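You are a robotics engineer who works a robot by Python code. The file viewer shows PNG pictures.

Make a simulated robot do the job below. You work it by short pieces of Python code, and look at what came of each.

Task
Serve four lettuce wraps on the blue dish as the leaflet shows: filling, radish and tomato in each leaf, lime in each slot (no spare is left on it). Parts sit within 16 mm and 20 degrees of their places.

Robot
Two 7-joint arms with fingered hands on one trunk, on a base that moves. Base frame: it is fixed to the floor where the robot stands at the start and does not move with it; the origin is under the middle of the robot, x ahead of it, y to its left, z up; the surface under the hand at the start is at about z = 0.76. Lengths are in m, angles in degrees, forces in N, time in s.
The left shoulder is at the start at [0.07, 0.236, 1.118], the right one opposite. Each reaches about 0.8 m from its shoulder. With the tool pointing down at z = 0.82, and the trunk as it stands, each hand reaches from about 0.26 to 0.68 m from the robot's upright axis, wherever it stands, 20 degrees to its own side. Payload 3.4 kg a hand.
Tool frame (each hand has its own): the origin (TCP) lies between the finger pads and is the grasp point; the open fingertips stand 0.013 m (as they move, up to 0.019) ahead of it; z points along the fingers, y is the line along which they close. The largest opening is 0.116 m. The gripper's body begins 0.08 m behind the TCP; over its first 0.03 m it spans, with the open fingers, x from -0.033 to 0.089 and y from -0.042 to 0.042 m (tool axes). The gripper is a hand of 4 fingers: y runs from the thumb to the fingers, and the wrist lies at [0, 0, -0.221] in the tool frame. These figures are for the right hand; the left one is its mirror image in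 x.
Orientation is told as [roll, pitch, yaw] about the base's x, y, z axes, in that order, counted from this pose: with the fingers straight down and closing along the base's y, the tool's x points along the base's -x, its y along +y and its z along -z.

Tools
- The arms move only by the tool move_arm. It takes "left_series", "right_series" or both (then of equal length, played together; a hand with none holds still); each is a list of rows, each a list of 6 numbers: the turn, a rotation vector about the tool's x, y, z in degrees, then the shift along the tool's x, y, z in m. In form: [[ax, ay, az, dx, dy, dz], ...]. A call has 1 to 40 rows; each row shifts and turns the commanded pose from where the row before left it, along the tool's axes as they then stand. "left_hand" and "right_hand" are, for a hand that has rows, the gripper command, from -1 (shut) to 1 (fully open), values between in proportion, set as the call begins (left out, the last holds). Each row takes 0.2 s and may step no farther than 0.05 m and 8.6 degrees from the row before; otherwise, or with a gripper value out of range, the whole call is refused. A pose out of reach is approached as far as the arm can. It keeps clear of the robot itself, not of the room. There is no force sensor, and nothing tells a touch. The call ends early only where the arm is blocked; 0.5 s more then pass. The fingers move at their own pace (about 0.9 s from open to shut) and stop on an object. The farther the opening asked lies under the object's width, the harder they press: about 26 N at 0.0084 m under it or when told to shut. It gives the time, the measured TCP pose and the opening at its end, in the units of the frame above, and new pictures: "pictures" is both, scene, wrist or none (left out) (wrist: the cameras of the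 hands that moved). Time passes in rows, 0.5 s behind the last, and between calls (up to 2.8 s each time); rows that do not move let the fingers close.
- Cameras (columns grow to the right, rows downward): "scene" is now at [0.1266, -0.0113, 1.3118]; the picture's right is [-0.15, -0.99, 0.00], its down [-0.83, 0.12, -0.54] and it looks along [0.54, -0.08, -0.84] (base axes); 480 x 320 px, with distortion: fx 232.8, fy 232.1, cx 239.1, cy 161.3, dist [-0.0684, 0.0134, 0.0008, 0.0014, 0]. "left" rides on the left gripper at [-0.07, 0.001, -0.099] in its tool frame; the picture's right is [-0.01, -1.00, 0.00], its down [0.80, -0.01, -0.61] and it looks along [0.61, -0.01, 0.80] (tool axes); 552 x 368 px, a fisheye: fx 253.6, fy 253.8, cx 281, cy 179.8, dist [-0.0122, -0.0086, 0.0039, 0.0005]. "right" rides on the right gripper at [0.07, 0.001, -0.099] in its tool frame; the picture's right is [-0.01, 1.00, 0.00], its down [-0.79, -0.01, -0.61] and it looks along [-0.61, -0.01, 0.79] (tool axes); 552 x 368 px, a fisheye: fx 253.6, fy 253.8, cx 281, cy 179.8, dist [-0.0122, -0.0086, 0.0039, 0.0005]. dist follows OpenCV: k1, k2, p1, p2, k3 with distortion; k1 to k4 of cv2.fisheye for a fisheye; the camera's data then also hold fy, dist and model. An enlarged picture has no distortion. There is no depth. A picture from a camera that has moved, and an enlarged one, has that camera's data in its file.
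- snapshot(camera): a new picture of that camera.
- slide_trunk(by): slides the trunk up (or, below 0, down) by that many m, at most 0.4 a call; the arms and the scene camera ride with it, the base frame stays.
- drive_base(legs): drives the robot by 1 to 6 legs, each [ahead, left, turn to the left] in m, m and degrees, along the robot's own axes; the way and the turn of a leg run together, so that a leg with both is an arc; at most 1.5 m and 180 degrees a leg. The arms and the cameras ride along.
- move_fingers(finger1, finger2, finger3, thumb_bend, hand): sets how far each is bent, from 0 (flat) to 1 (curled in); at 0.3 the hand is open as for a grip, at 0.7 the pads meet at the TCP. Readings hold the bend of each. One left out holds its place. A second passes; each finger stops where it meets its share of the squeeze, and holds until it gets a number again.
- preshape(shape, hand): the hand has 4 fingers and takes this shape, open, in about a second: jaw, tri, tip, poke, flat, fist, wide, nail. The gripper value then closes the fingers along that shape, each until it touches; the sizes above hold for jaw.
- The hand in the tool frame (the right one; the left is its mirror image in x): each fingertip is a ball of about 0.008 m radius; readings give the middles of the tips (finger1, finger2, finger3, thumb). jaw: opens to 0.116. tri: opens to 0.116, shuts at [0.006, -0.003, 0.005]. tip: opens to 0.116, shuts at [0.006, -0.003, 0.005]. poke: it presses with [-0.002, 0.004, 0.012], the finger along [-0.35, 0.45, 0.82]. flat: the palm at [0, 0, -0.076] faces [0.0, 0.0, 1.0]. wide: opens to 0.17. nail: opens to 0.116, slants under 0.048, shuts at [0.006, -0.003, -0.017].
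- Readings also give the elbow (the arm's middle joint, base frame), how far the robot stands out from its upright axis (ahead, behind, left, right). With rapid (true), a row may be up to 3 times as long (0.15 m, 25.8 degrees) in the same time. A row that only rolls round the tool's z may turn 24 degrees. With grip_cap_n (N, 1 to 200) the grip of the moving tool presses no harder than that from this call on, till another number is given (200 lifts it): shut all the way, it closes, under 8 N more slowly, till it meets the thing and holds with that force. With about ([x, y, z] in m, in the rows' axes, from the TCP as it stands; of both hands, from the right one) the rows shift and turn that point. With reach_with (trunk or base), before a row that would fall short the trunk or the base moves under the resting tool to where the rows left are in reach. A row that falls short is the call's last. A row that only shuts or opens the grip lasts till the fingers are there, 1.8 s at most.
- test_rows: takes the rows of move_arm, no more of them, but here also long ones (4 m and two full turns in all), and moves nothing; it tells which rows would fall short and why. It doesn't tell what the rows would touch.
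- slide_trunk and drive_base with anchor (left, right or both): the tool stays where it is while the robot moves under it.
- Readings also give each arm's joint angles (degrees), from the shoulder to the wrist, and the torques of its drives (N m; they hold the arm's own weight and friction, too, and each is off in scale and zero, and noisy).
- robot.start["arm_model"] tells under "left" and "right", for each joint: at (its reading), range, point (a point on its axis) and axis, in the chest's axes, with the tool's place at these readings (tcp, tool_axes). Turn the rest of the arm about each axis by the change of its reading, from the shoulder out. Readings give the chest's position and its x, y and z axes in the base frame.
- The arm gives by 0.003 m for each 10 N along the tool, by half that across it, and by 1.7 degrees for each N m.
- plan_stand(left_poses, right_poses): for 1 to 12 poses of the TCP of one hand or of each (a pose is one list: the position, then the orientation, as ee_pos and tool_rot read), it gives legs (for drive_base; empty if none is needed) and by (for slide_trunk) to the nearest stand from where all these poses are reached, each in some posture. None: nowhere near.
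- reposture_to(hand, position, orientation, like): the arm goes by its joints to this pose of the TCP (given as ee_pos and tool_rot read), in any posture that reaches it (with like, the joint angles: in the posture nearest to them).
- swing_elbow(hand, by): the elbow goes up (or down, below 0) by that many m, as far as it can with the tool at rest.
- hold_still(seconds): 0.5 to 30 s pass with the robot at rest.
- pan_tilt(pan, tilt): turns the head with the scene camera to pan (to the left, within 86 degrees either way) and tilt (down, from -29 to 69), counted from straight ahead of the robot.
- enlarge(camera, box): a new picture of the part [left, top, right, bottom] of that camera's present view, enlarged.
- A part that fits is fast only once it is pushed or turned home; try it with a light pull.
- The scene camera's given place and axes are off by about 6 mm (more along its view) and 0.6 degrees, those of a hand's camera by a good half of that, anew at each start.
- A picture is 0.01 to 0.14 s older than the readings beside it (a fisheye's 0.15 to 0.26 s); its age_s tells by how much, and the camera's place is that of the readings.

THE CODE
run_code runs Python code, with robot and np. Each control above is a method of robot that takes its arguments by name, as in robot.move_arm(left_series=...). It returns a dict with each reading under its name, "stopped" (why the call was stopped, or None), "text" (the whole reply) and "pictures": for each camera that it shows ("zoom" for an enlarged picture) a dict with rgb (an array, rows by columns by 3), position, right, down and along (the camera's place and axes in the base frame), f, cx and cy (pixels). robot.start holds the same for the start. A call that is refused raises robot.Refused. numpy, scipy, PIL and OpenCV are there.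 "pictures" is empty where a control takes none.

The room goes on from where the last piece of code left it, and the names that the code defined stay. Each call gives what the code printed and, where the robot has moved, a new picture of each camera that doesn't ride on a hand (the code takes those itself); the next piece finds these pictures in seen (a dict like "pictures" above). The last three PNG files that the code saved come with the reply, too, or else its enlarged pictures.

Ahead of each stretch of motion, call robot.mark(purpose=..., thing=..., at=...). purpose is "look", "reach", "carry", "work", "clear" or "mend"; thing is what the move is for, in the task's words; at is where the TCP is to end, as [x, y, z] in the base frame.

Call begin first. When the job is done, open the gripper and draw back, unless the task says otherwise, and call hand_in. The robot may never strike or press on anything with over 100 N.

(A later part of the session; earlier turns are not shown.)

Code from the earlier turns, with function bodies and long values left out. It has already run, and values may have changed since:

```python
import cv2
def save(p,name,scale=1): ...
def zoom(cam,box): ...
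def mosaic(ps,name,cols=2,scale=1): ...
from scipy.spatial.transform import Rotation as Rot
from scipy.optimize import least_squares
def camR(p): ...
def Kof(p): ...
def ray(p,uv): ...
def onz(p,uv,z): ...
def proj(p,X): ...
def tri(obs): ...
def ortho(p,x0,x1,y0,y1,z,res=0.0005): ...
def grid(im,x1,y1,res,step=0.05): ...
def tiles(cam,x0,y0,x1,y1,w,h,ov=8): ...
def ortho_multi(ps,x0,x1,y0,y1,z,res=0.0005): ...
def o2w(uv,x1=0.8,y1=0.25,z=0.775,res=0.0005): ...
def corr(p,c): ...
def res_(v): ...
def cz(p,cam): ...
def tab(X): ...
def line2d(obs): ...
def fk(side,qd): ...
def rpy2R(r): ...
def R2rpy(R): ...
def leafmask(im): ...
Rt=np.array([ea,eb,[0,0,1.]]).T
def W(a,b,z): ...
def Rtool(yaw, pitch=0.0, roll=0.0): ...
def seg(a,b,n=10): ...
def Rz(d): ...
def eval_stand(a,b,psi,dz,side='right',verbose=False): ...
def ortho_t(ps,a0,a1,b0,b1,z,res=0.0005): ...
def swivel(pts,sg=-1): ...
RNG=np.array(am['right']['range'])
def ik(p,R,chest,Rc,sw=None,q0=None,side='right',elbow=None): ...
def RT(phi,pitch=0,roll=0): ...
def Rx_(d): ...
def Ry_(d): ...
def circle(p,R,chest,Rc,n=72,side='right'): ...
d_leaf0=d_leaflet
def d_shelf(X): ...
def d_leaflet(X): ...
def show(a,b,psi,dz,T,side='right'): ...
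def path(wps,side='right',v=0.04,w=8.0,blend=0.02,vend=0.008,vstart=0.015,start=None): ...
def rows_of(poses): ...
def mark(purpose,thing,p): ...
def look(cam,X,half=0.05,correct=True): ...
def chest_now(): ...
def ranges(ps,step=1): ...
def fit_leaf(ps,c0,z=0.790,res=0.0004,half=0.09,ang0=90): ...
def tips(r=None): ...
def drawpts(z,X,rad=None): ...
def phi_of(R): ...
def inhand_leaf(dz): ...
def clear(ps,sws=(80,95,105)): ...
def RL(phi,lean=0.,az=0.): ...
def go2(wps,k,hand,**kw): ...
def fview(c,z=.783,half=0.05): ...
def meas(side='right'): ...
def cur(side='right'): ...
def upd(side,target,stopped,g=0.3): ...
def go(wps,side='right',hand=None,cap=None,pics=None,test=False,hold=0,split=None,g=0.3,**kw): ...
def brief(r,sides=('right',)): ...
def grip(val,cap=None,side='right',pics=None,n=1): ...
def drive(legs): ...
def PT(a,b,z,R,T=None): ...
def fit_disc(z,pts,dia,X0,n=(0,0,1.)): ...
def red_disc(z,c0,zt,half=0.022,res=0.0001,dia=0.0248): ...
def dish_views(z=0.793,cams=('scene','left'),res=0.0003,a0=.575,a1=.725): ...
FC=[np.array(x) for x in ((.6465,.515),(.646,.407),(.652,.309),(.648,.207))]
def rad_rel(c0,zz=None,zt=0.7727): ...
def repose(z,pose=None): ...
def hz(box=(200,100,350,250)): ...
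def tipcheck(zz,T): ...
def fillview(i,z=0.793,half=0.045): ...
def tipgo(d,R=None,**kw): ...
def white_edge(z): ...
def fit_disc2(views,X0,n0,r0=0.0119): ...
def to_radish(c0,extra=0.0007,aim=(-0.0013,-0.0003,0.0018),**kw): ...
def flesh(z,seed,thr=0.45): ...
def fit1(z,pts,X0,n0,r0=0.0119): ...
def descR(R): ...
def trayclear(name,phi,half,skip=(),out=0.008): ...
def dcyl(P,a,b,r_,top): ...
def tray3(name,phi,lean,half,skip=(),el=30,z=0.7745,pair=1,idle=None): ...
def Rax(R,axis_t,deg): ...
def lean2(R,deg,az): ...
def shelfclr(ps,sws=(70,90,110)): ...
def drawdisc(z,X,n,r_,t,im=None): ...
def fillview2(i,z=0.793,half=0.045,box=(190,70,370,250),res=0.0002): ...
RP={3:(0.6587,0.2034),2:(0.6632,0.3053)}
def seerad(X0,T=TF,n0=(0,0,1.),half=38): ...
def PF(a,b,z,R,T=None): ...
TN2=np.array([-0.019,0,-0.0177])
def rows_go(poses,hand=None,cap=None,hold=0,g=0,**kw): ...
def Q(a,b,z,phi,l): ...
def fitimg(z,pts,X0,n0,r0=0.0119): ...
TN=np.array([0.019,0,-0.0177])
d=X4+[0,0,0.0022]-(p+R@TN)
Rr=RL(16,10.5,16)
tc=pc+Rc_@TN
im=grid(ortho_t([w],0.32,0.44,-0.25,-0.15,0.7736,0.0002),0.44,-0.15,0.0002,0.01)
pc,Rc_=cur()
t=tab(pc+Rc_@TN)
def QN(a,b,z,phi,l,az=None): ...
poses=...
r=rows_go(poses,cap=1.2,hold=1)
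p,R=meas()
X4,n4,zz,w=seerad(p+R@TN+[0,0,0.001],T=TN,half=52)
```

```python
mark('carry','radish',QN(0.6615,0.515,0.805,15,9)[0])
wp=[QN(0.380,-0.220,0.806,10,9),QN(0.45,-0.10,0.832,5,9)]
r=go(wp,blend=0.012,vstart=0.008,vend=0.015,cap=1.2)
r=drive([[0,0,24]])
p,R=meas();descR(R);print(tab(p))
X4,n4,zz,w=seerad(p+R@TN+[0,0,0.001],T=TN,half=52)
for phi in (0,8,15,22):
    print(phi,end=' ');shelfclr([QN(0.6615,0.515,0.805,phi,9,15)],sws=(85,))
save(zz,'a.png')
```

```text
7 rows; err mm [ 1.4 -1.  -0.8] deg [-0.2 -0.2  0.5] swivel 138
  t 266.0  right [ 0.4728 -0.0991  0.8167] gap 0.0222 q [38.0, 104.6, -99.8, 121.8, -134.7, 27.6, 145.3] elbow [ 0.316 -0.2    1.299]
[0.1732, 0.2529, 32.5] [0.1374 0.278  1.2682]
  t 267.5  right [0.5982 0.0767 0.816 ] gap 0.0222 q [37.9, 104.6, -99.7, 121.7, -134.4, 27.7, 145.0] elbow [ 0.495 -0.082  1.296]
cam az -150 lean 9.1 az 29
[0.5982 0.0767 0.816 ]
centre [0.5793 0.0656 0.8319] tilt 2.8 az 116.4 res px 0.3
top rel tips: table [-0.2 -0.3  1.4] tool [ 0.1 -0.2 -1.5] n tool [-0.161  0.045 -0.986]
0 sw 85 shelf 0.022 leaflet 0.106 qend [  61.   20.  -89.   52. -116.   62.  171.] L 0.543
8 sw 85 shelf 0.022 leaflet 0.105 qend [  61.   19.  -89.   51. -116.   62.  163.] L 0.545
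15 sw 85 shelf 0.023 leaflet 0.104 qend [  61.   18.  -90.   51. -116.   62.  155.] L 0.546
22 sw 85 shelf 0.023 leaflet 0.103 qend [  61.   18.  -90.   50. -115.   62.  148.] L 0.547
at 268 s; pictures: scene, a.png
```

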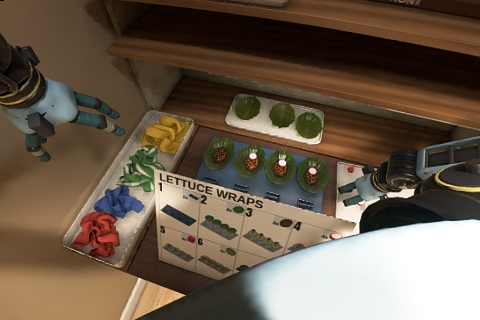

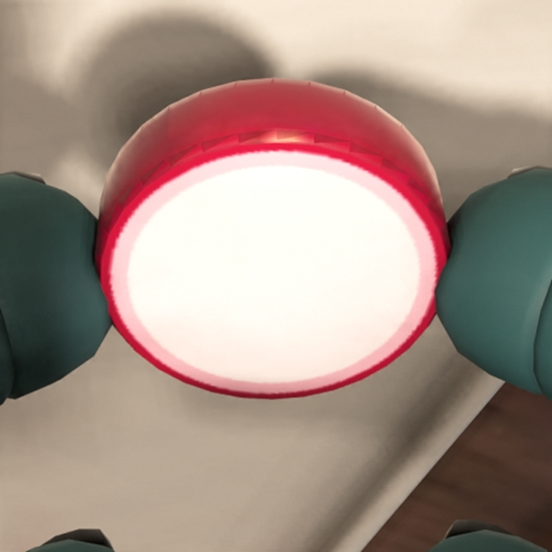

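```python
wp=[QN(0.615,0.25,0.828,22,9),QN(0.645,0.48,0.826,10,9),QN(0.660,0.515,0.816,8,9)]
ps=go(wp,test=True,blend=0.015);shelfclr(ps,sws=(80,110,130))
r=go(wp,blend=0.015,vstart=0.012,v=0.04,cap=1.2,hold=1)
p,R=meas();X4,n4,zz,w=seerad(p+R@TN+[0,0,0.001],T=TN,half=52)
im,z5=fillview2(0,box=(190,20,370,200))
mosaic([z5,im,look('scene',W(0.65,0.515,0.80),0.06)],'a.png',cols=3);print(tab(tips()).round(4),r['right_fingertips'])
```

```text
15 rows: every row is in reach
sw 80 shelf 0.018 leaflet 0.096 qend [  60.   19.  -84.   54. -120.   67.  163.] L 0.541
sw 110 shelf 0.011 leaflet 0.107 qend [  74.   17. -115.   54.  -95.   55.  167.] L 0.541
sw 130 shelf 0.007 leaflet 0.109 qend [  82.   11. -135.   54.  -77.   46.  166.] L 0.541
16 rows; err mm [0.9 2.1 2.2] deg [ 0.1 -0.2 -0.1] swivel 78
  t 271.7  right [0.6822 0.5201 0.8037] gap 0.0222 q [58.6, 20.4, -81.8, 56.4, -122.7, 68.4, 163.5] elbow [0.563 0.24  1.134]
centre [0.6605 0.5167 0.8194] tilt 2.0 az 97.8 res px 0.3
top rel tips: table [-0.3 -0.3  1.2] tool [ 0.2 -0.3 -1.3] n tool [-0.16   0.037 -0.986]
[[0.6588 0.5372 0.8189]
 [0.6958 0.5398 0.8251]
 [0.7008 0.5034 0.8249]
 [0.6636 0.4977 0.8178]] [[0.0182, 0.0202, -0.0183], [-0.0194, 0.0177, -0.0185], [-0.0193, -0.019, -0.0184], [0.019, -0.0195, -0.0174]]
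at 272 s; pictures: scene, a.png
```

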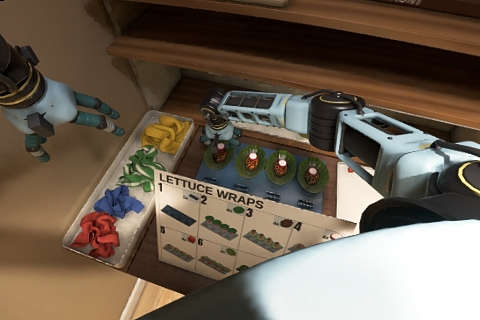

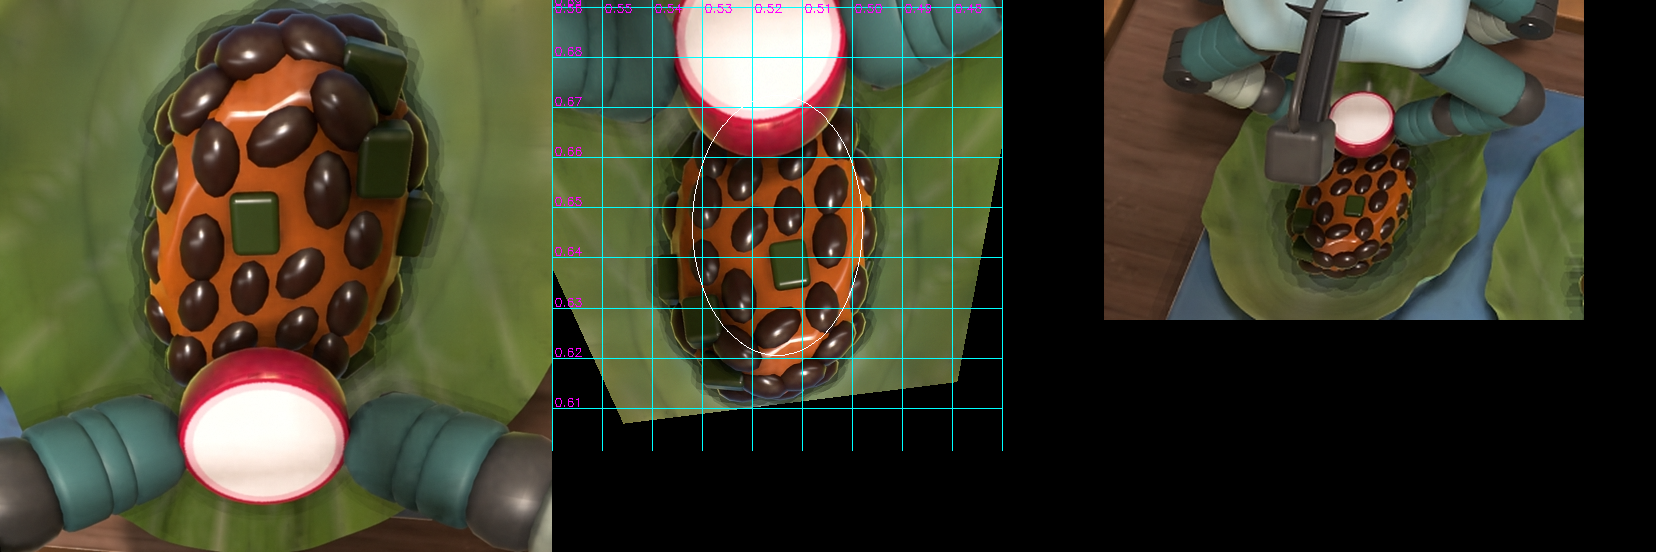

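```python
pc,Rc_=cur();t=tab(pc+Rc_@TN);print(t)
r=go([QN(t[0]+0.0005,t[1]+0.0005,0.8043,8,9.5)],v=0.007,vstart=0.004,vend=0.002,cap=1.2,hold=1,g=0)
p,R=meas();X4,n4,zz,w=seerad(p+R@TN+[0,0,0.001],T=TN,half=52)
im,z5=fillview2(0,box=(190,20,370,200))
mosaic([z5,im,look('scene',W(0.655,0.515,0.80),0.035)],'a.png',cols=3);print(tab(tips()).round(4),r['right_fingertips'],r['right_joint torques'])
```

```text
[0.6603 0.5156 0.8166]
4 rows; err mm [-0.1 -0.5  0.8] deg [-0.  -0.1  0. ] swivel 78
  t 272.7  right [0.6821 0.5186 0.7908] gap 0.0222 q [57.6, 19.3, -82.2, 54.1, -123.3, 66.6, 163.2] elbow [0.557 0.243 1.128]
centre [0.6603 0.5153 0.8063] tilt 2.1 az 110.0 res px 0.3
top rel tips: table [-0.4 -0.3  1.2] tool [ 0.2 -0.3 -1.3] n tool [-0.159  0.036 -0.987]
[[0.6585 0.5357 0.8058]
 [0.6956 0.5384 0.8123]
 [0.7006 0.502  0.8122]
 [0.6634 0.4963 0.8048]] [[0.0182, 0.0202, -0.0183], [-0.0194, 0.0177, -0.0185], [-0.0193, -0.019, -0.0184], [0.019, -0.0195, -0.0174]] [13.61, -0.27, 4.31, 1.89, -0.09, -0.07, -0.07]
at 273 s; pictures: scene, a.png
```

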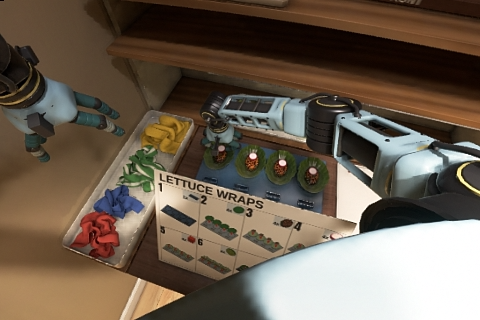

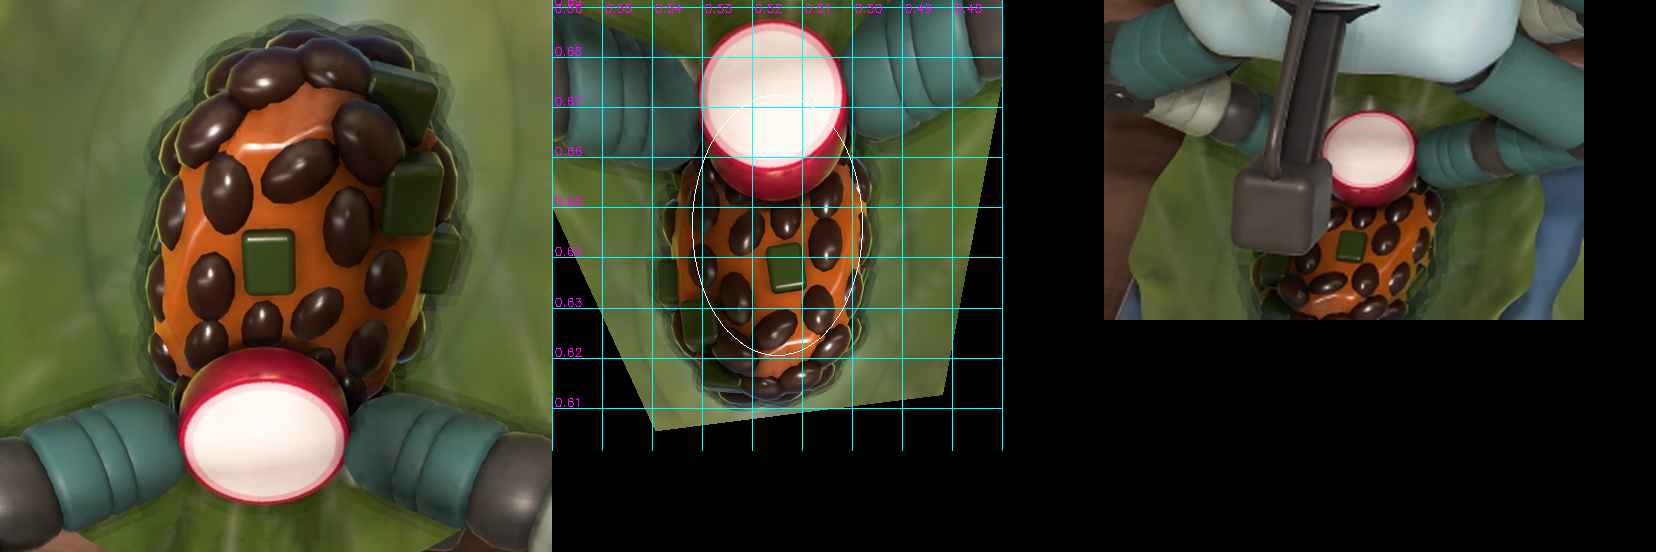

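```python
mark('clear','radish',cur()[0]+[0,0,0.022])
r=grip(-0.46,n=2)
p,R=meas();X4,n4,zz,w=seerad(X4-[0,0,0.003],T=TN,half=56)
im,z5=fillview2(0,box=(190,20,370,200))
mosaic([z5,im,look('scene',W(0.655,0.515,0.80),0.035)],'a.png',cols=3);print(tab(tips()).round(4))
```

```text
t 273.9  right [0.6823 0.5186 0.7907] gap 0.0307 q [57.6, 19.3, -82.2, 54.1, -123.4, 66.6, 163.2] elbow [0.557 0.243 1.128]
   tips [[0.0191, 0.0238, -0.0165], [-0.0191, 0.0232, -0.0169], [-0.0196, -0.023, -0.0169], [0.019, -0.0233, -0.0173]]
centre [0.6598 0.5148 0.8019] tilt 0.1 az -167.7 res px 0.2
top rel tips: table [-1.  -0.8 -3.1] tool [ 1.6 -0.6  2.9] n tool [-0.165 -0.    -0.986]
[[0.6577 0.5391 0.8038]
 [0.695  0.5438 0.8105]
 [0.7019 0.4981 0.8106]
 [0.6642 0.4925 0.8046]]
at 274 s; pictures: scene, a.png
```

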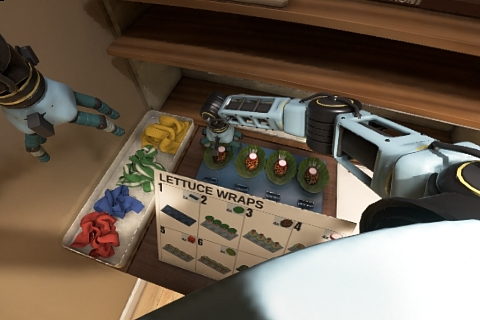

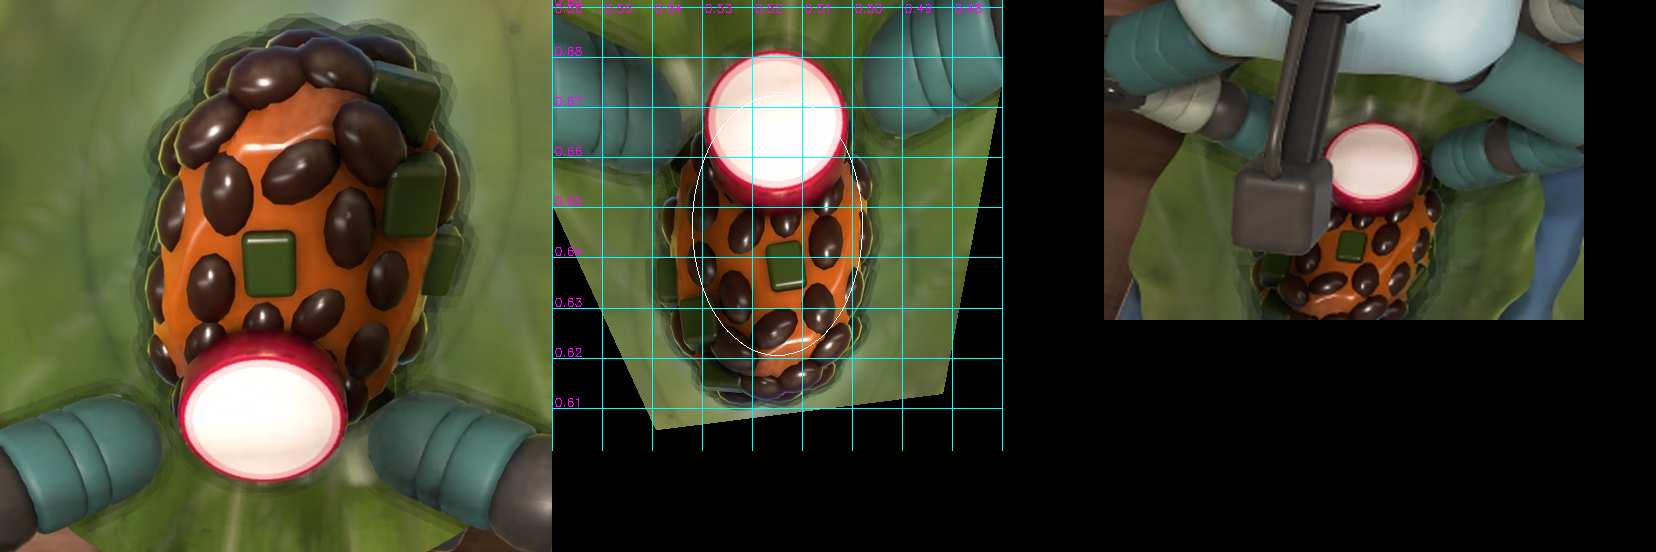

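```python
RP[0]=(0.6598,0.5148);FC[0]=np.array([0.647,0.5168])
z1=look('scene',W(0.72,0.074,0.775),0.03);z2=look('scene',W(0.74,0.06,0.78),0.12)
im=grid(ortho_t([z1],0.695,0.745,0.05,0.10,0.780,0.0001),0.745,0.10,0.0001,0.01)
im2=grid(ortho_t([z2],0.66,0.86,-0.04,0.16,0.7736,0.0004),0.86,0.16,0.0004,0.02)
mosaic([z2,im,im2],'a.png',cols=3)
```

```text
at 274 s; pictures: a.png
```

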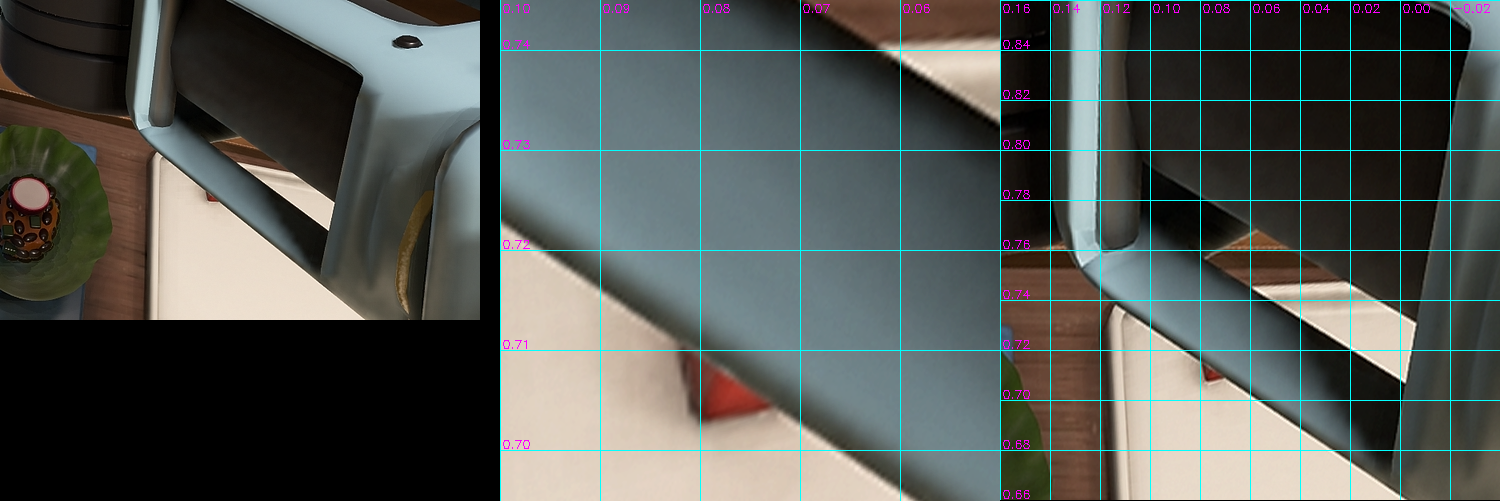

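```python
w=repose(robot.snapshot(camera='right')['pictures']['right'])
zl=look('left',W(0.74,0.10,0.78),0.12)
zs=look('scene',W(0.76,0.60,0.77),0.09);zl2=look('left',W(0.76,0.60,0.77),0.09)
mosaic([w,zl,zs,zl2],'a.png',cols=2);print(tab(zl['position']),tab(w['position']))
```

```text
[0.4407 0.7056 1.2575] [0.5964 0.5093 0.8762]
at 274 s; pictures: a.png
```

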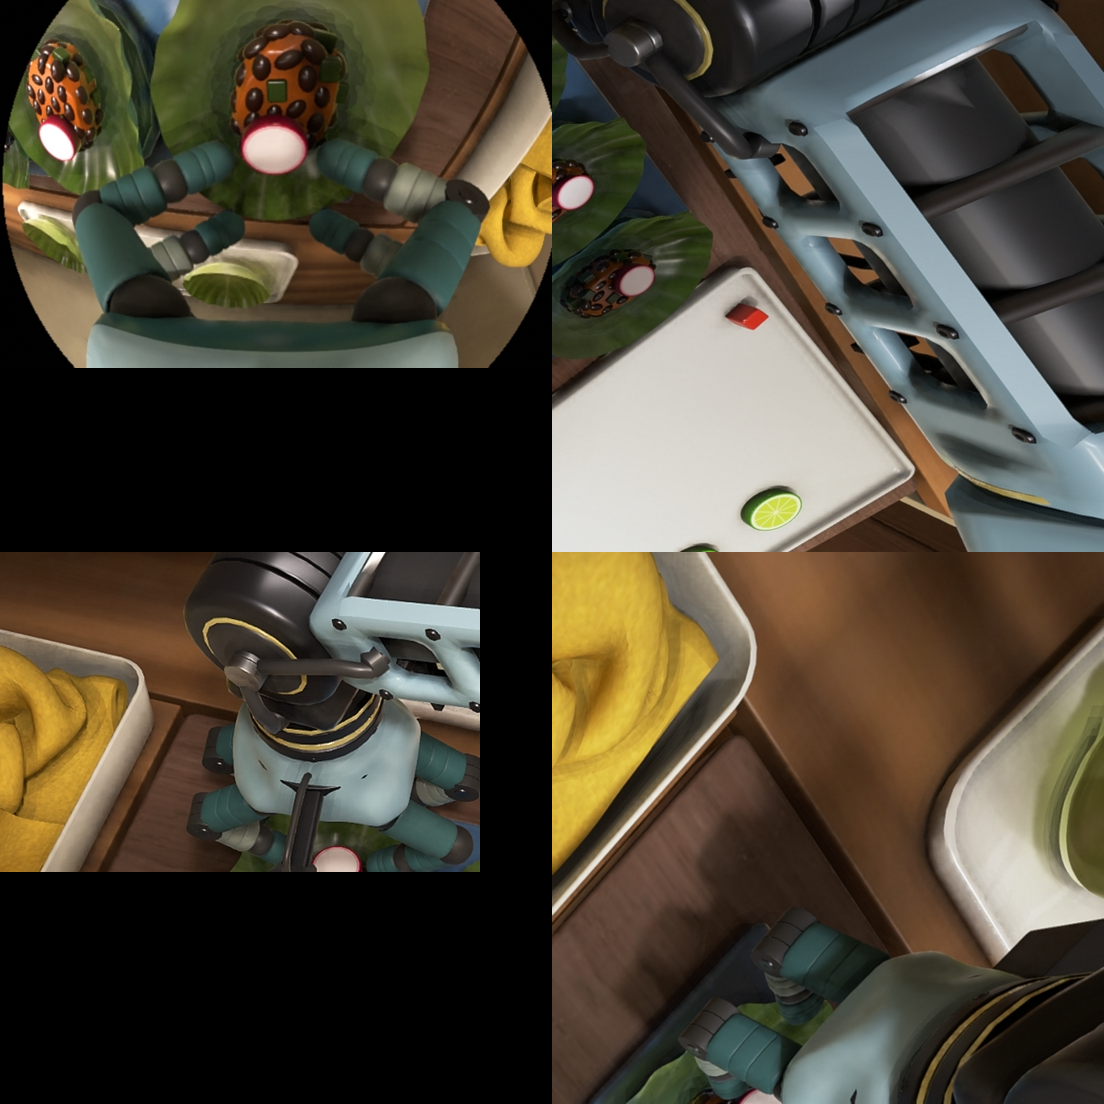

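```python
zl=look('left',W(0.72,0.074,0.775),0.025)
im=grid(ortho_t([zl],0.695,0.745,0.05,0.11,0.780,0.0001),0.745,0.11,0.0001,0.01);mosaic([zl,im],'a.png')
for phi,T,az in ((8,TN,8),(20,TN,20),(188,TN2,8),(98,TN,98)):
    print(phi);shelfclr([PF(0.72,0.074,z,RL(phi,16,az),T) for z in (0.795,0.7775)],sws=(80,110,140))
```

```text
8
sw 80 shelf 0.021 leaflet 0.141 qend [ -30.   52.   10.   89. -133.   53.  119.] L 0.452
sw 110 shelf 0.013 leaflet 0.171 qend [ -29.   74.  -11.   89. -123.   37.  137.] L 0.452
sw 140 shelf -0.002 leaflet 0.185 qend [  89.   81. -150.   89. -120.   20.  159.] L 0.452
20
sw 80 shelf 0.020 leaflet 0.142 qend [ -31.   52.   11.   88. -128.   51.  104.] L 0.455
sw 110 shelf 0.012 leaflet 0.171 qend [ -31.   73.   -9.   88. -117.   35.  119.] L 0.455
sw 140 shelf -0.003 leaflet 0.185 qend [  88.   82. -148.   88. -112.   17.  138.] L 0.455
188
sw 80 shelf 0.021 leaflet 0.141 qend [ -30.   52.   10.   89. -133.   53.  -61.] L 0.452
sw 110 shelf 0.013 leaflet 0.171 qend [ -29.   74.  -11.   89. -123.   37.  -43.] L 0.452
sw 140 shelf -0.002 leaflet 0.185 qend [  89.   81. -150.   89. -120.   20.  -21.] L 0.452
98
sw 80 shelf 0.009 leaflet 0.135 qend [ -22.   54.    7.   76. -102.   63.    8.] L 0.491
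sw 110 shelf -0.010 leaflet 0.166 qend [-17.  73. -20.  76. -78.  46.   8.] L 0.491
sw 140 shelf -0.029 leaflet 0.180 qend [  73.   80. -131.   76.  -42.   31.   -6.] L 0.491
at 274 s; pictures: a.png
```

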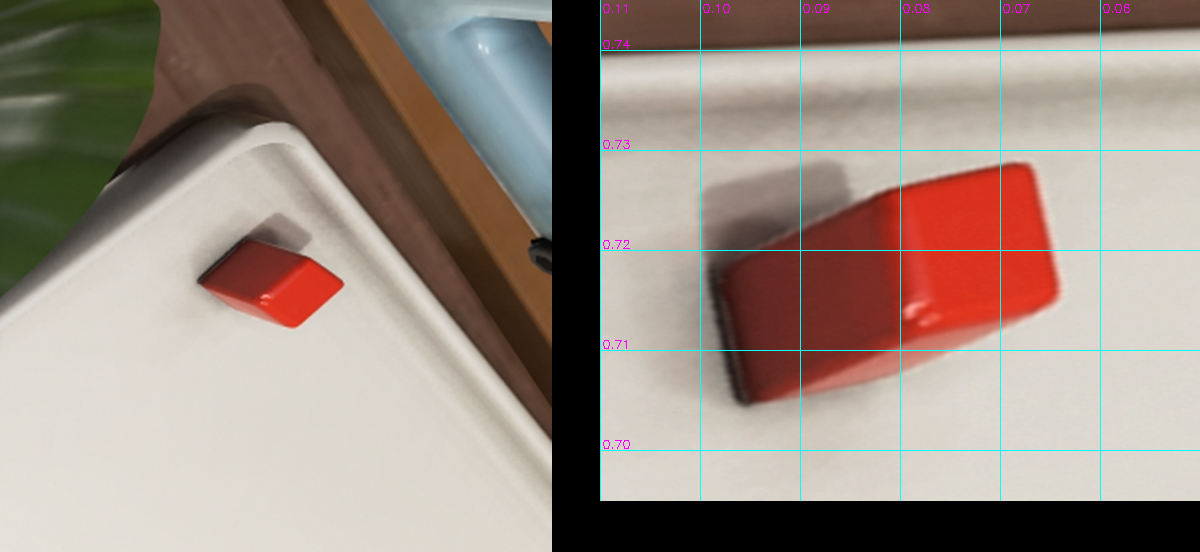

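```python
pc,Rc_=cur();t=tab(pc+Rc_@TN)
wp=[QN(t[0],t[1],0.826,8,11),QN(0.635,0.40,0.830,10,14),QN(0.65,0.16,0.828,11.5,20),QN(0.712,0.078,0.803,11.5,22),QN(0.7205,0.0725,0.793,11.5,22)]
ps=go(wp,test=True,blend=0.010);shelfclr(ps,sws=(80,110,135))
mark('reach','tomato',QN(0.7205,0.0725,0.778,11.5,22)[0])
r=go(wp,blend=0.010,vstart=0.006,hand=-0.57,split=4,hold=1,cap=200)
zz=hz((220,70,340,190))
im=grid(ortho_t([zz],0.695,0.745,0.0475,0.0975,0.7797,0.0001),0.745,0.0975,0.0001,0.01)
mosaic([zz,im],'a.png');print(tab(tips()).round(4),r['right_fingertips'])
```

```text
16 rows: every row is in reach
sw 80 shelf 0.018 leaflet 0.099 qend [ -37.   50.   16.   95. -137.   48.  118.] L 0.432
sw 110 shelf 0.010 leaflet 0.121 qend [ -46.   73.    5.   95. -133.   33.  140.] L 0.432
sw 135 shelf 0.005 leaflet 0.126 qend [ 102.   88. -159.   95. -140.   21.  168.] L 0.432
17 rows; err mm [ 3.7 -2.4 -0.4] deg [ 0.1  0.2 -0.1] swivel 108
  t 279.3  right [0.7479 0.075  0.7833] gap 0.0251 q [-46.8, 71.0, 7.0, 95.3, -131.6, 34.6, 137.8] elbow [ 0.477 -0.083  1.187]
[[0.72   0.0898 0.7924]
 [0.7553 0.0974 0.8061]
 [0.7633 0.0581 0.8059]
 [0.7291 0.0499 0.7919]] [[0.0193, 0.0201, -0.0175], [-0.0193, 0.0206, -0.0168], [-0.0193, -0.0196, -0.0167], [0.0186, -0.0208, -0.0167]]
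at 279 s; pictures: scene, a.png
```

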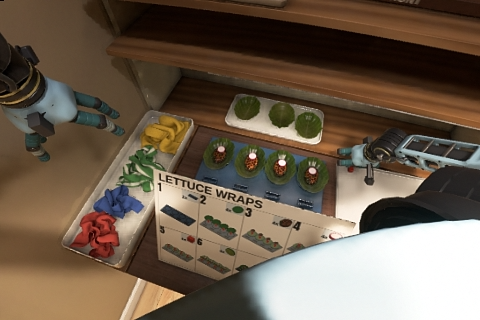

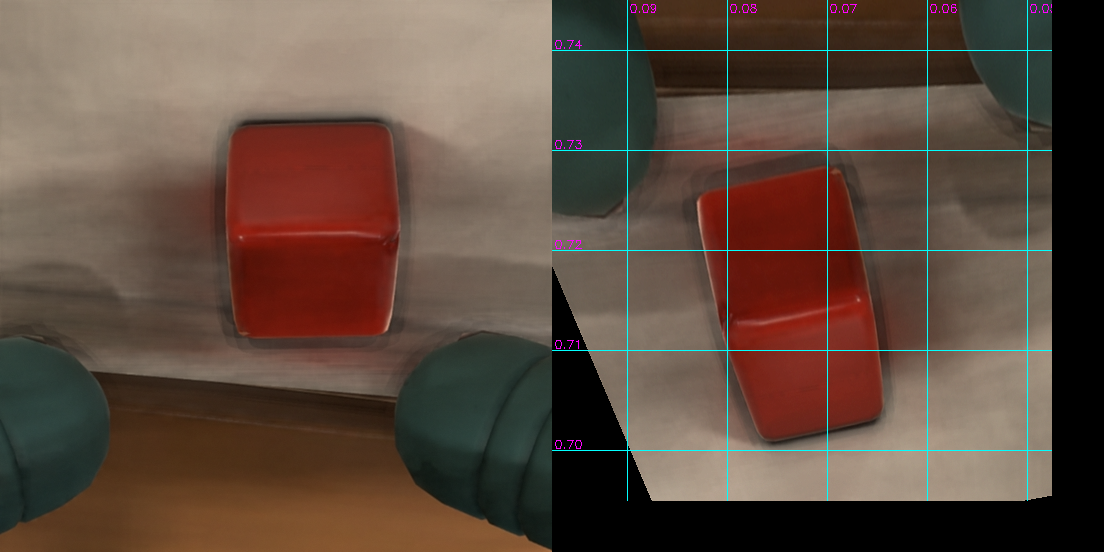

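```python
from scipy.spatial import ConvexHull
def cubepts(z,seed):
    f=np.asarray(z['rgb']).astype(float);m=((f[...,0]-f[...,1])/(f[...,0]+8)>0.42)&((f[...,1]-f[...,2])/(f[...,0]+8)<0.13)&(f[...,0]>40)
    m=cv2.morphologyEx(m.astype(np.uint8),cv2.MORPH_CLOSE,np.ones((5,5),np.uint8));m=cv2.morphologyEx(m,cv2.MORPH_OPEN,np.ones((9,9),np.uint8))
    cs,_=cv2.findContours(m,cv2.RETR_EXTERNAL,cv2.CHAIN_APPROX_NONE);c=max(cs,key=lambda c:cv2.pointPolygonTest(c,(float(seed[0]),float(seed[1])),True));return c[::3,0].astype(float)
CB=np.array([[i,j,k] for i in(-.5,.5) for j in(-.5,.5) for k in(-.5,.5)])
def hullres(z,V,pts):
    uv=proj(z,V);h=ConvexHull(uv);return (pts@h.equations[:,:2].T+h.equations[:,2]).max(1),uv[h.vertices]
def seecube(X0,yaw0,T=TN,half=42,S=0.0142,fixz=None):
    p,R=meas();w=repose(robot.snapshot(camera='right')['pictures']['right']);uv=proj(w,X0).round().astype(int)
    zz=hz((int(max(0,uv[0]-half)),int(max(0,uv[1]-half)),int(uv[0]+half),int(uv[1]+half)));pts=cubepts(zz,proj(zz,X0))
    def V(x): return x[:3]+(CB*S)@(Rt@Rot.from_euler('z',x[3],degrees=True).as_matrix()).T
    so=least_squares(lambda x:np.r_[hullres(zz,V(x),pts)[0],(x[2]-fixz)*3e4 if fixz else 0],np.r_[X0,yaw0],x_scale=[.002]*3+[5],loss='soft_l1',f_scale=2);x=so.x
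    im=np.array(zz['rgb']).astype(np.uint8);cv2.polylines(im,[hullres(zz,V(x),pts)[1].round().astype(np.int32)],True,(0,255,255),1)
    tm=p+R@T;print('cube centre',tab(x[:3]).round(4),'yaw %.1f'%x[3],'res %.1f'%np.median(np.abs(so.fun)),'rel tips',(tab(x[:3]-tm)*1000).round(1),'tool',(R.T@(x[:3]-tm)*1000).round(1));return x[:3],x[3],im,w
TN=np.array([0.019,0,-0.0171])
Xc,yw,im,w=seecube(W(0.720,0.0745,0.7726),11.5)
Xc,yw,im,w=seecube(W(0.720,0.0745,0.7726),11.5,fixz=0.7726)
pc,Rc_=cur();p,R=meas();d=Xc+[0,0,0.0048]-(p+R@TN);print(tab(d),tab(pc-p))
assert np.abs(d[:2]).max()<0.008 and -0.018<d[2]<0
d0=d+(p-pc)*0.3
r=go([(pc+[d0[0],d0[1],d0[2]+0.010],Rc_),(pc+d0,Rc_)],blend=0.003,v=0.008,vend=0.003,hold=1,g=0)
Xc,yw,im2,w=seecube(Xc,yw,fixz=0.7726)
mosaic([im,im2,hz((180,80,380,260))],'a.png',cols=3);print(r['right_fingertips'],tab(tips()).round(4))
```

```text
cube centre [0.7193 0.0743 0.7738] yaw 12.2 res 4.0 rel tips [ -4.9   4.2 -18.9] tool [10.7  5.  16. ]
cube centre [0.7197 0.0744 0.7734] yaw 12.4 res 3.5 rel tips [ -4.5   4.3 -19.3] tool [10.5  5.  16.6]
[-0.0047  0.0042 -0.014 ] [-0.0026  0.0017  0.0003]
4 rows; err mm [-2.   1.   2.4] deg [0.1 0.1 0.2] swivel 105
  t 280.3  right [0.7394 0.0814 0.7719] gap 0.0251 q [-41.5, 68.4, 2.1, 94.3, -134.8, 35.1, 138.3] elbow [ 0.475 -0.079  1.174]
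cube centre [0.7187 0.0758 0.7734] yaw 16.2 res 3.6 rel tips [ 3.  -0.7 -7.8] tool [ 0.3 -1.3  8.3]
[[0.0193, 0.0201, -0.0175], [-0.0193, 0.0206, -0.0168], [-0.0193, -0.0196, -0.0167], [0.0186, -0.0208, -0.0167]] [[0.7114 0.0961 0.781 ]
 [0.7467 0.1039 0.7947]
 [0.7548 0.0645 0.7945]
 [0.7206 0.0563 0.7805]]
at 280 s; pictures: scene, a.png
```

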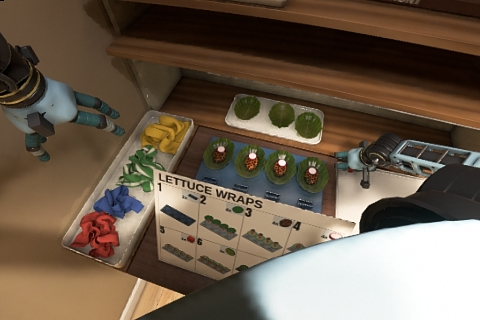

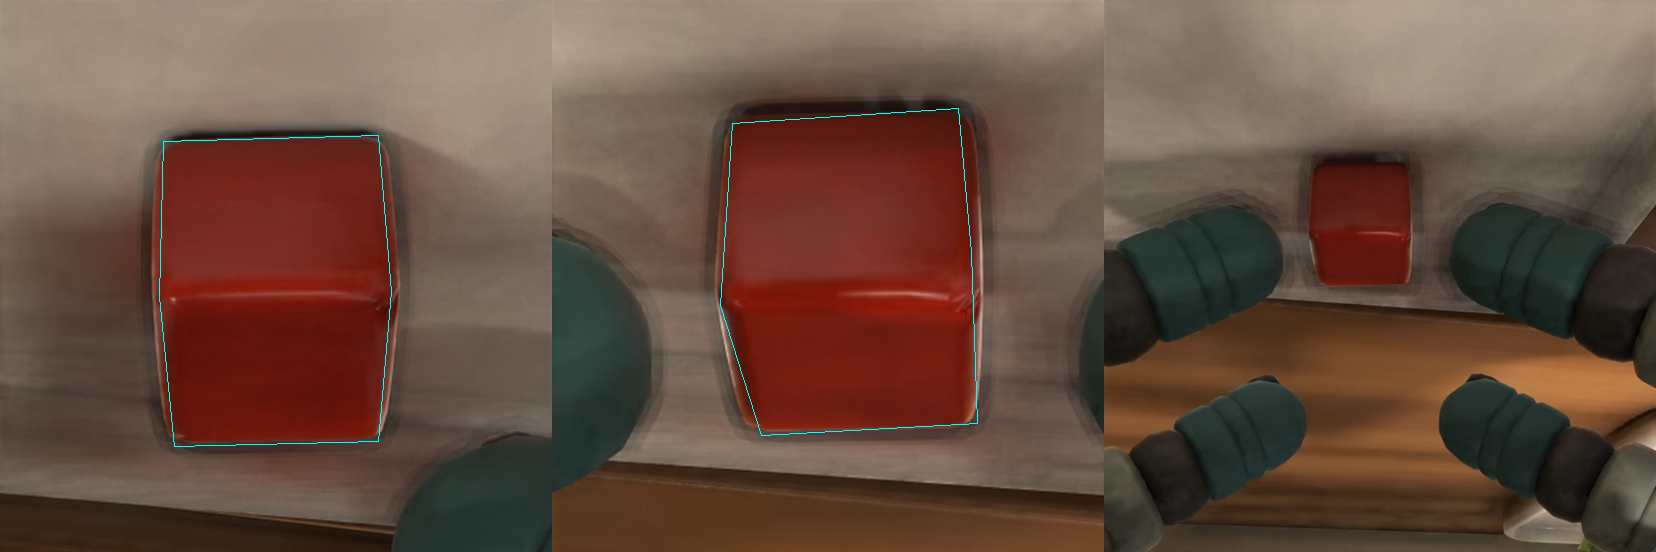

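```python
def seecube(X0,yaw0,T=TN,half=44,S=0.015,rho=0.0014,fixz=None,tilt=False):
    p,R=meas();w=repose(robot.snapshot(camera='right')['pictures']['right']);uv=proj(w,X0).round().astype(int)
    zz=hz((int(max(0,uv[0]-half)),int(max(0,uv[1]-half)),int(uv[0]+half),int(uv[1]+half)));pts=cubepts(zz,proj(zz,X0))
    def V(x): return x[:3]+(CB*(S-2*rho))@(Rt@Rot.from_euler('z',x[3],degrees=True).as_matrix()).T
    def f(x):
        uv=proj(zz,V(x));h=uv[ConvexHull(uv).vertices].astype(np.float32)
        d=np.array([-cv2.pointPolygonTest(h,(float(u),float(v)),True) for u,v in pts])
        return np.r_[d-rho*zz['f']/np.linalg.norm(x[:3]-zz['position']),(x[2]-fixz)*3e4 if fixz else 0]
    so=least_squares(f,np.r_[X0,yaw0],x_scale=[.002]*3+[5],diff_step=None,jac=lambda x:np.array([(f(x+e)-f(x-e))/(2*e.max()) for e in np.diag([5e-5]*3+[0.3])]).T,loss='soft_l1',f_scale=2);x=so.x
    im=np.array(zz['rgb']).astype(np.uint8);cv2.polylines(im,[hullres(zz,V(x),pts)[1].round().astype(np.int32)],True,(0,255,255),1)
    tm=p+R@T;print('cube centre',tab(x[:3]).round(4),'yaw %.1f'%x[3],'res %.1f'%np.median(np.abs(so.fun)),'rel tips',(tab(x[:3]-tm)*1000).round(1),'tool',(R.T@(x[:3]-tm)*1000).round(1));return x[:3],x[3],im,w
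Xc,yw,im,w=seecube(Xc,11.5)
pc,Rc_=cur();p,R=meas();d=Xc+[0,0,0.0045]-(p+R@TN);print(tab(d),tab(pc-p))
assert np.abs(d).max()<0.005
r=go([(pc+d*[0.8,0.8,0.8],Rc_)],v=0.004,vstart=0.003,vend=0.002,g=0)
r=grip(-0.84,cap=3,n=3)
Xc,yw,im2,w=seecube(Xc,11.5)
mosaic([im,im2,hz((180,80,380,260))],'a.png',cols=3);print(tab(tips()).round(4))
```

```text
cube centre [0.7191 0.0757 0.7731] yaw 12.0 res 1.7 rel tips [ 3.2 -0.8 -7.6] tool [ 0.1 -1.4  8.1]
[ 0.0032 -0.0008 -0.0031] [ 0.002  -0.001  -0.0024]
1 rows; err mm [-1.9  0.1  1.9] deg [0.2 0.2 0.1] swivel 105
  t 280.9  right [0.742  0.0799 0.769 ] gap 0.0251 q [-40.2, 68.3, 0.9, 93.1, -134.0, 34.6, 137.3] elbow [ 0.473 -0.077  1.171]
  t 282.0  right [0.7422 0.0799 0.7693] gap 0.0114 q [-40.2, 68.3, 1.0, 93.1, -134.0, 34.7, 137.3] elbow [ 0.473 -0.077  1.171]
   tips [[0.0189, 0.0154, -0.0168], [-0.0197, 0.0119, -0.0191], [-0.0193, -0.0117, -0.0183], [0.0192, -0.0144, -0.0165]]
cube centre [0.7188 0.0747 0.7746] yaw 10.8 res 3.3 rel tips [ 0.  -0.4 -3.5] tool [ 1.4 -0.4  3.2]
[[0.7159 0.0902 0.7779]
 [0.7508 0.0937 0.7944]
 [0.7555 0.0706 0.7934]
 [0.7217 0.0609 0.7774]]
at 282 s; pictures: scene, a.png
```

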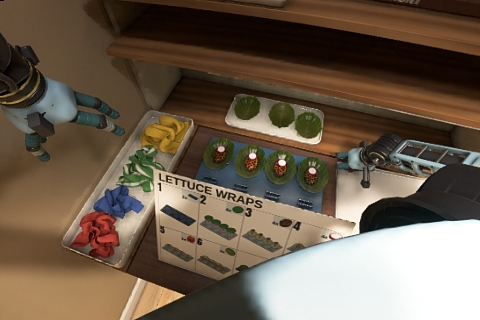

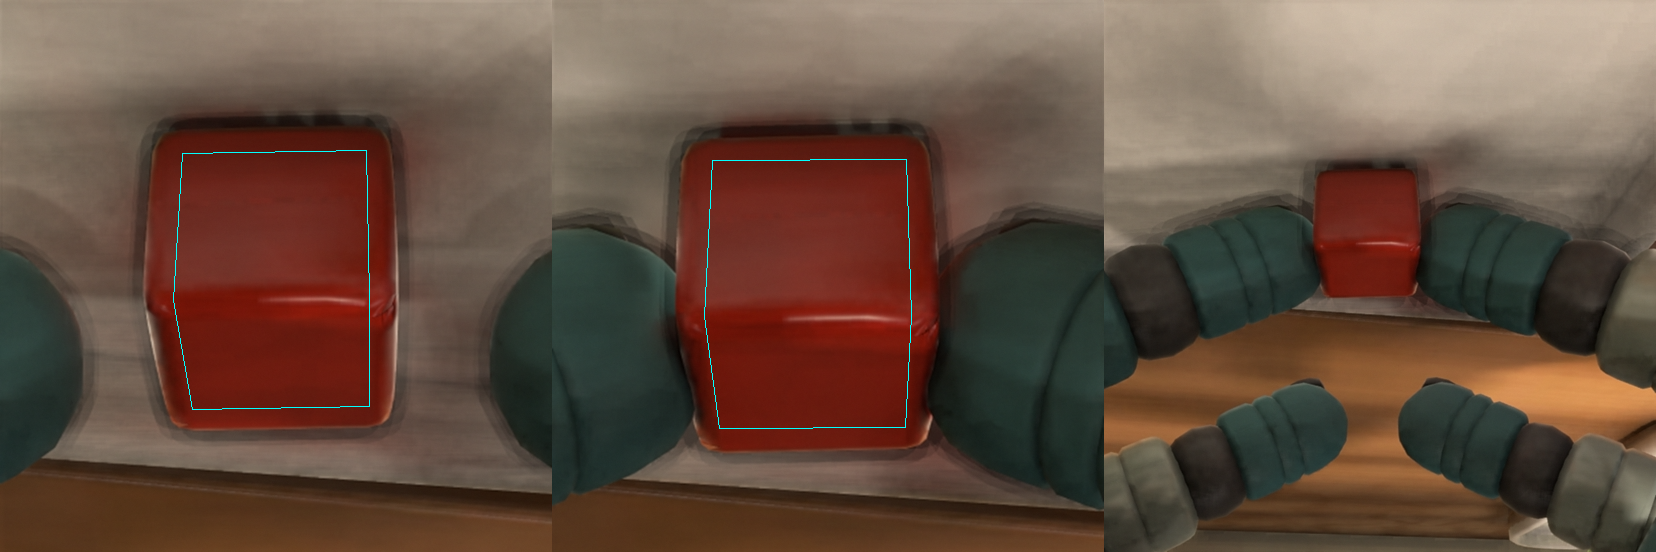

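```python
pc,Rc_=cur();t=tab(pc+Rc_@TN)
wp=[QN(t[0],t[1],0.795,11.5,22),QN(0.66,0.13,0.824,11,22),QN(0.625,0.30,0.828,9,22),QN(0.628,0.49,0.826,6,22),QN(0.634,0.5165,0.817,5,22)]
ps=go(wp,test=True,blend=0.010);shelfclr(ps,sws=(80,110))
mark('carry','tomato',QN(0.635,0.5168,0.8075,5,22)[0])
r=go(wp,blend=0.010,vstart=0.006,hold=1,cap=2)
p,R=meas();Xc,yw,im2,w=seecube(p+R@TN-[0,0,0.004],5)
im,z5=fillview2(0,box=(190,20,370,220))
mosaic([z5,im,look('scene',W(0.645,0.515,0.80),0.04)],'a.png',cols=3);print(tab(tips()).round(4))
```

```text
16 rows: every row is in reach
sw 80 shelf 0.035 leaflet 0.090 qend [  58.   22.  -89.   70. -138.   71. -175.] L 0.506
sw 110 shelf 0.011 leaflet 0.093 qend [  77.   18. -119.   70. -118.   58. -164.] L 0.506
17 rows; err mm [ 0.3 -1.6 -1.8] deg [-0.1 -0.1  0.3] swivel 46
  t 286.3  right [0.6582 0.517  0.8065] gap 0.0117 q [36.6, 16.5, -54.4, 71.9, -163.4, 80.3, 169.1] elbow [0.51  0.21  1.062]
cube centre [0.633  0.5141 0.8119] yaw 4.6 res 3.1 rel tips [-1.2 -0.7 -3.3] tool [ 2.4 -0.5  2.5]
[[0.6325 0.5283 0.8152]
 [0.6681 0.5299 0.8316]
 [0.6702 0.5064 0.8307]
 [0.6356 0.5004 0.8146]]
at 286 s; pictures: scene, a.png
```

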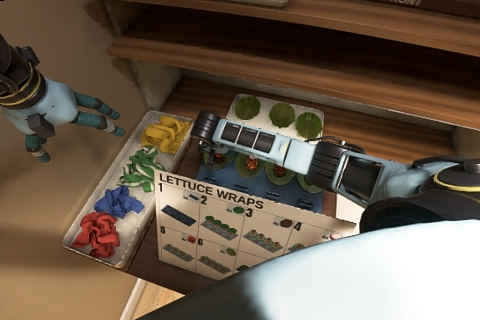

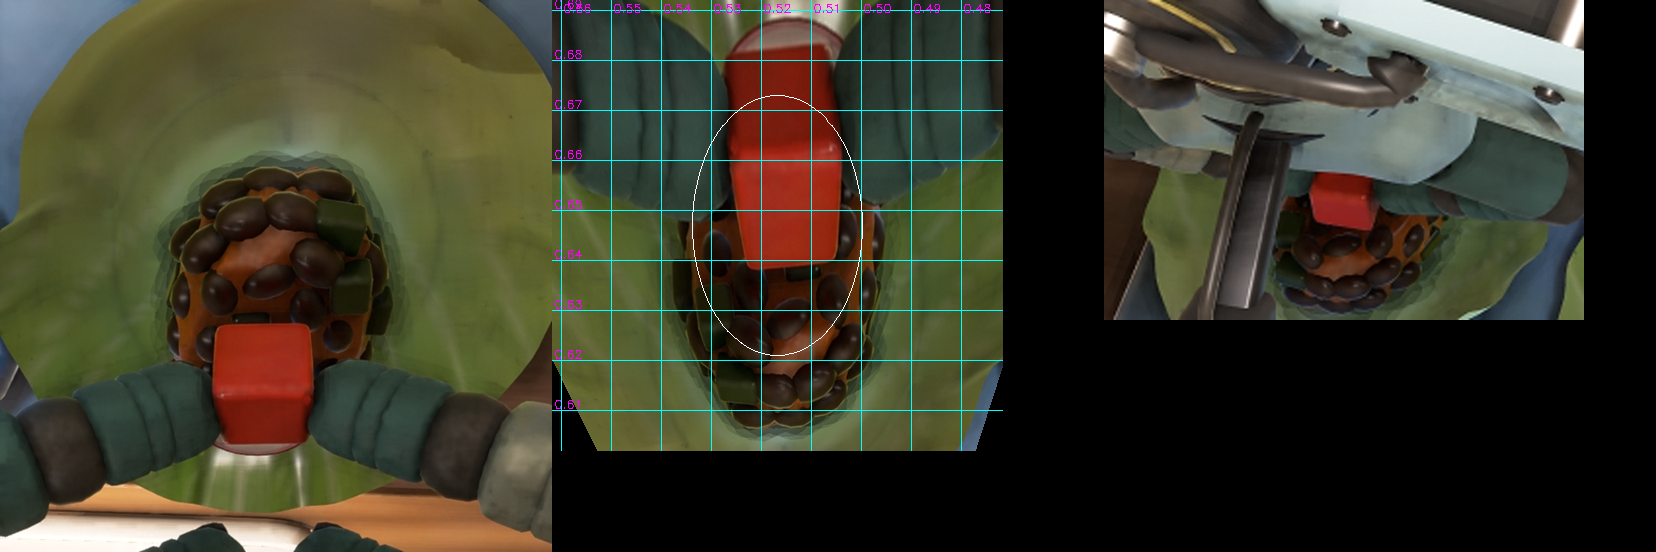

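```python
ch,Rc=chest_now()
def swrange(p,R):
    c=circle(p,R,ch,Rc,n=360);Q=c['Q'];ok=np.all((Q>=RNG[:,0])&(Q<=RNG[:,1]),1)&(c['sw']>0);s=c['sw'][ok]
    return (round(s.min()),round(s.max())) if len(s) else None,[ (int(k),Q[np.argmin(abs(c['sw']-k))][[4,6]].round(0).tolist(),round(float(d_leaf0(c['E'][np.argmin(abs(c['sw']-k))][None])[0]),3)) for k in (46,60,80)]
print(swrange(*meas()))
for phi,l in ((5,22),(8,22),(8,19),(9,19),(10,18)): print(phi,l,swrange(*QN(0.635,0.516,0.807,phi,l)))
```

```text
((1, 140), [(46, [-163.0, 169.0], 0.093), (60, [-153.0, 176.0], 0.127), (80, [-139.0, -175.0], 0.172)])
5 22 ((1, 140), [(46, [-163.0, 169.0], 0.091), (60, [-153.0, 176.0], 0.124), (80, [-139.0, -175.0], 0.167)])
8 22 ((1, 140), [(46, [-163.0, 166.0], 0.091), (60, [-153.0, 173.0], 0.124), (80, [-139.0, -177.0], 0.168)])
8 19 ((41, 141), [(46, [-160.0, 164.0], 0.094), (60, [-150.0, 171.0], 0.126), (80, [-135.0, 180.0], 0.169)])
9 19 ((41, 140), [(46, [-160.0, 163.0], 0.094), (60, [-150.0, 170.0], 0.126), (80, [-135.0, 179.0], 0.169)])
10 18 ((39, 141), [(46, [-159.0, 161.0], 0.095), (60, [-148.0, 168.0], 0.127), (80, [-134.0, 177.0], 0.17)])
at 286 s; pictures: none, as the robot has not moved
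```

```python
pc,Rc_=cur();t=tab(pc+Rc_@TN);p,R=meas();tm=tab(p+R@TN);print(t,tm)
r=go([QN(t[0]+0.0005,t[1]+0.0018,0.8072,8,20.5)],v=0.005,w=3,vstart=0.003,vend=0.002,cap=2,hold=1,g=0)
p,R=meas();Xc,yw,im2,w=seecube(p+R@TN-[0,0,0.004],8)
im,z5=fillview2(0,box=(190,20,370,220))
mosaic([z5,im,look('left',W(0.645,0.515,0.80),0.04)],'a.png',cols=3);print(tab(tips()).round(4),r['right_fingertips'])
```

```text
[0.6341 0.516  0.8165] [0.6343 0.5148 0.8152]
4 rows; err mm [ 0.1 -0.5 -0.1] deg [-0.4 -0.1 -0.1] swivel 46
  t 287.3  right [0.6583 0.5206 0.7977] gap 0.0117 q [37.2, 15.8, -54.7, 69.1, -161.9, 78.0, 165.7] elbow [0.513 0.218 1.062]
cube centre [0.6333 0.5166 0.804 ] yaw 6.5 res 3.9 rel tips [-1.4 -0.8 -3.1] tool [ 2.5 -0.6  2.3]
[[0.6323 0.5308 0.8069]
 [0.6682 0.5342 0.8224]
 [0.6714 0.5108 0.8217]
 [0.6367 0.5032 0.8065]] [[0.0195, 0.0136, -0.0173], [-0.0197, 0.0119, -0.0191], [-0.0193, -0.0117, -0.0183], [0.0192, -0.0144, -0.0165]]
at 287 s; pictures: scene, a.png
```

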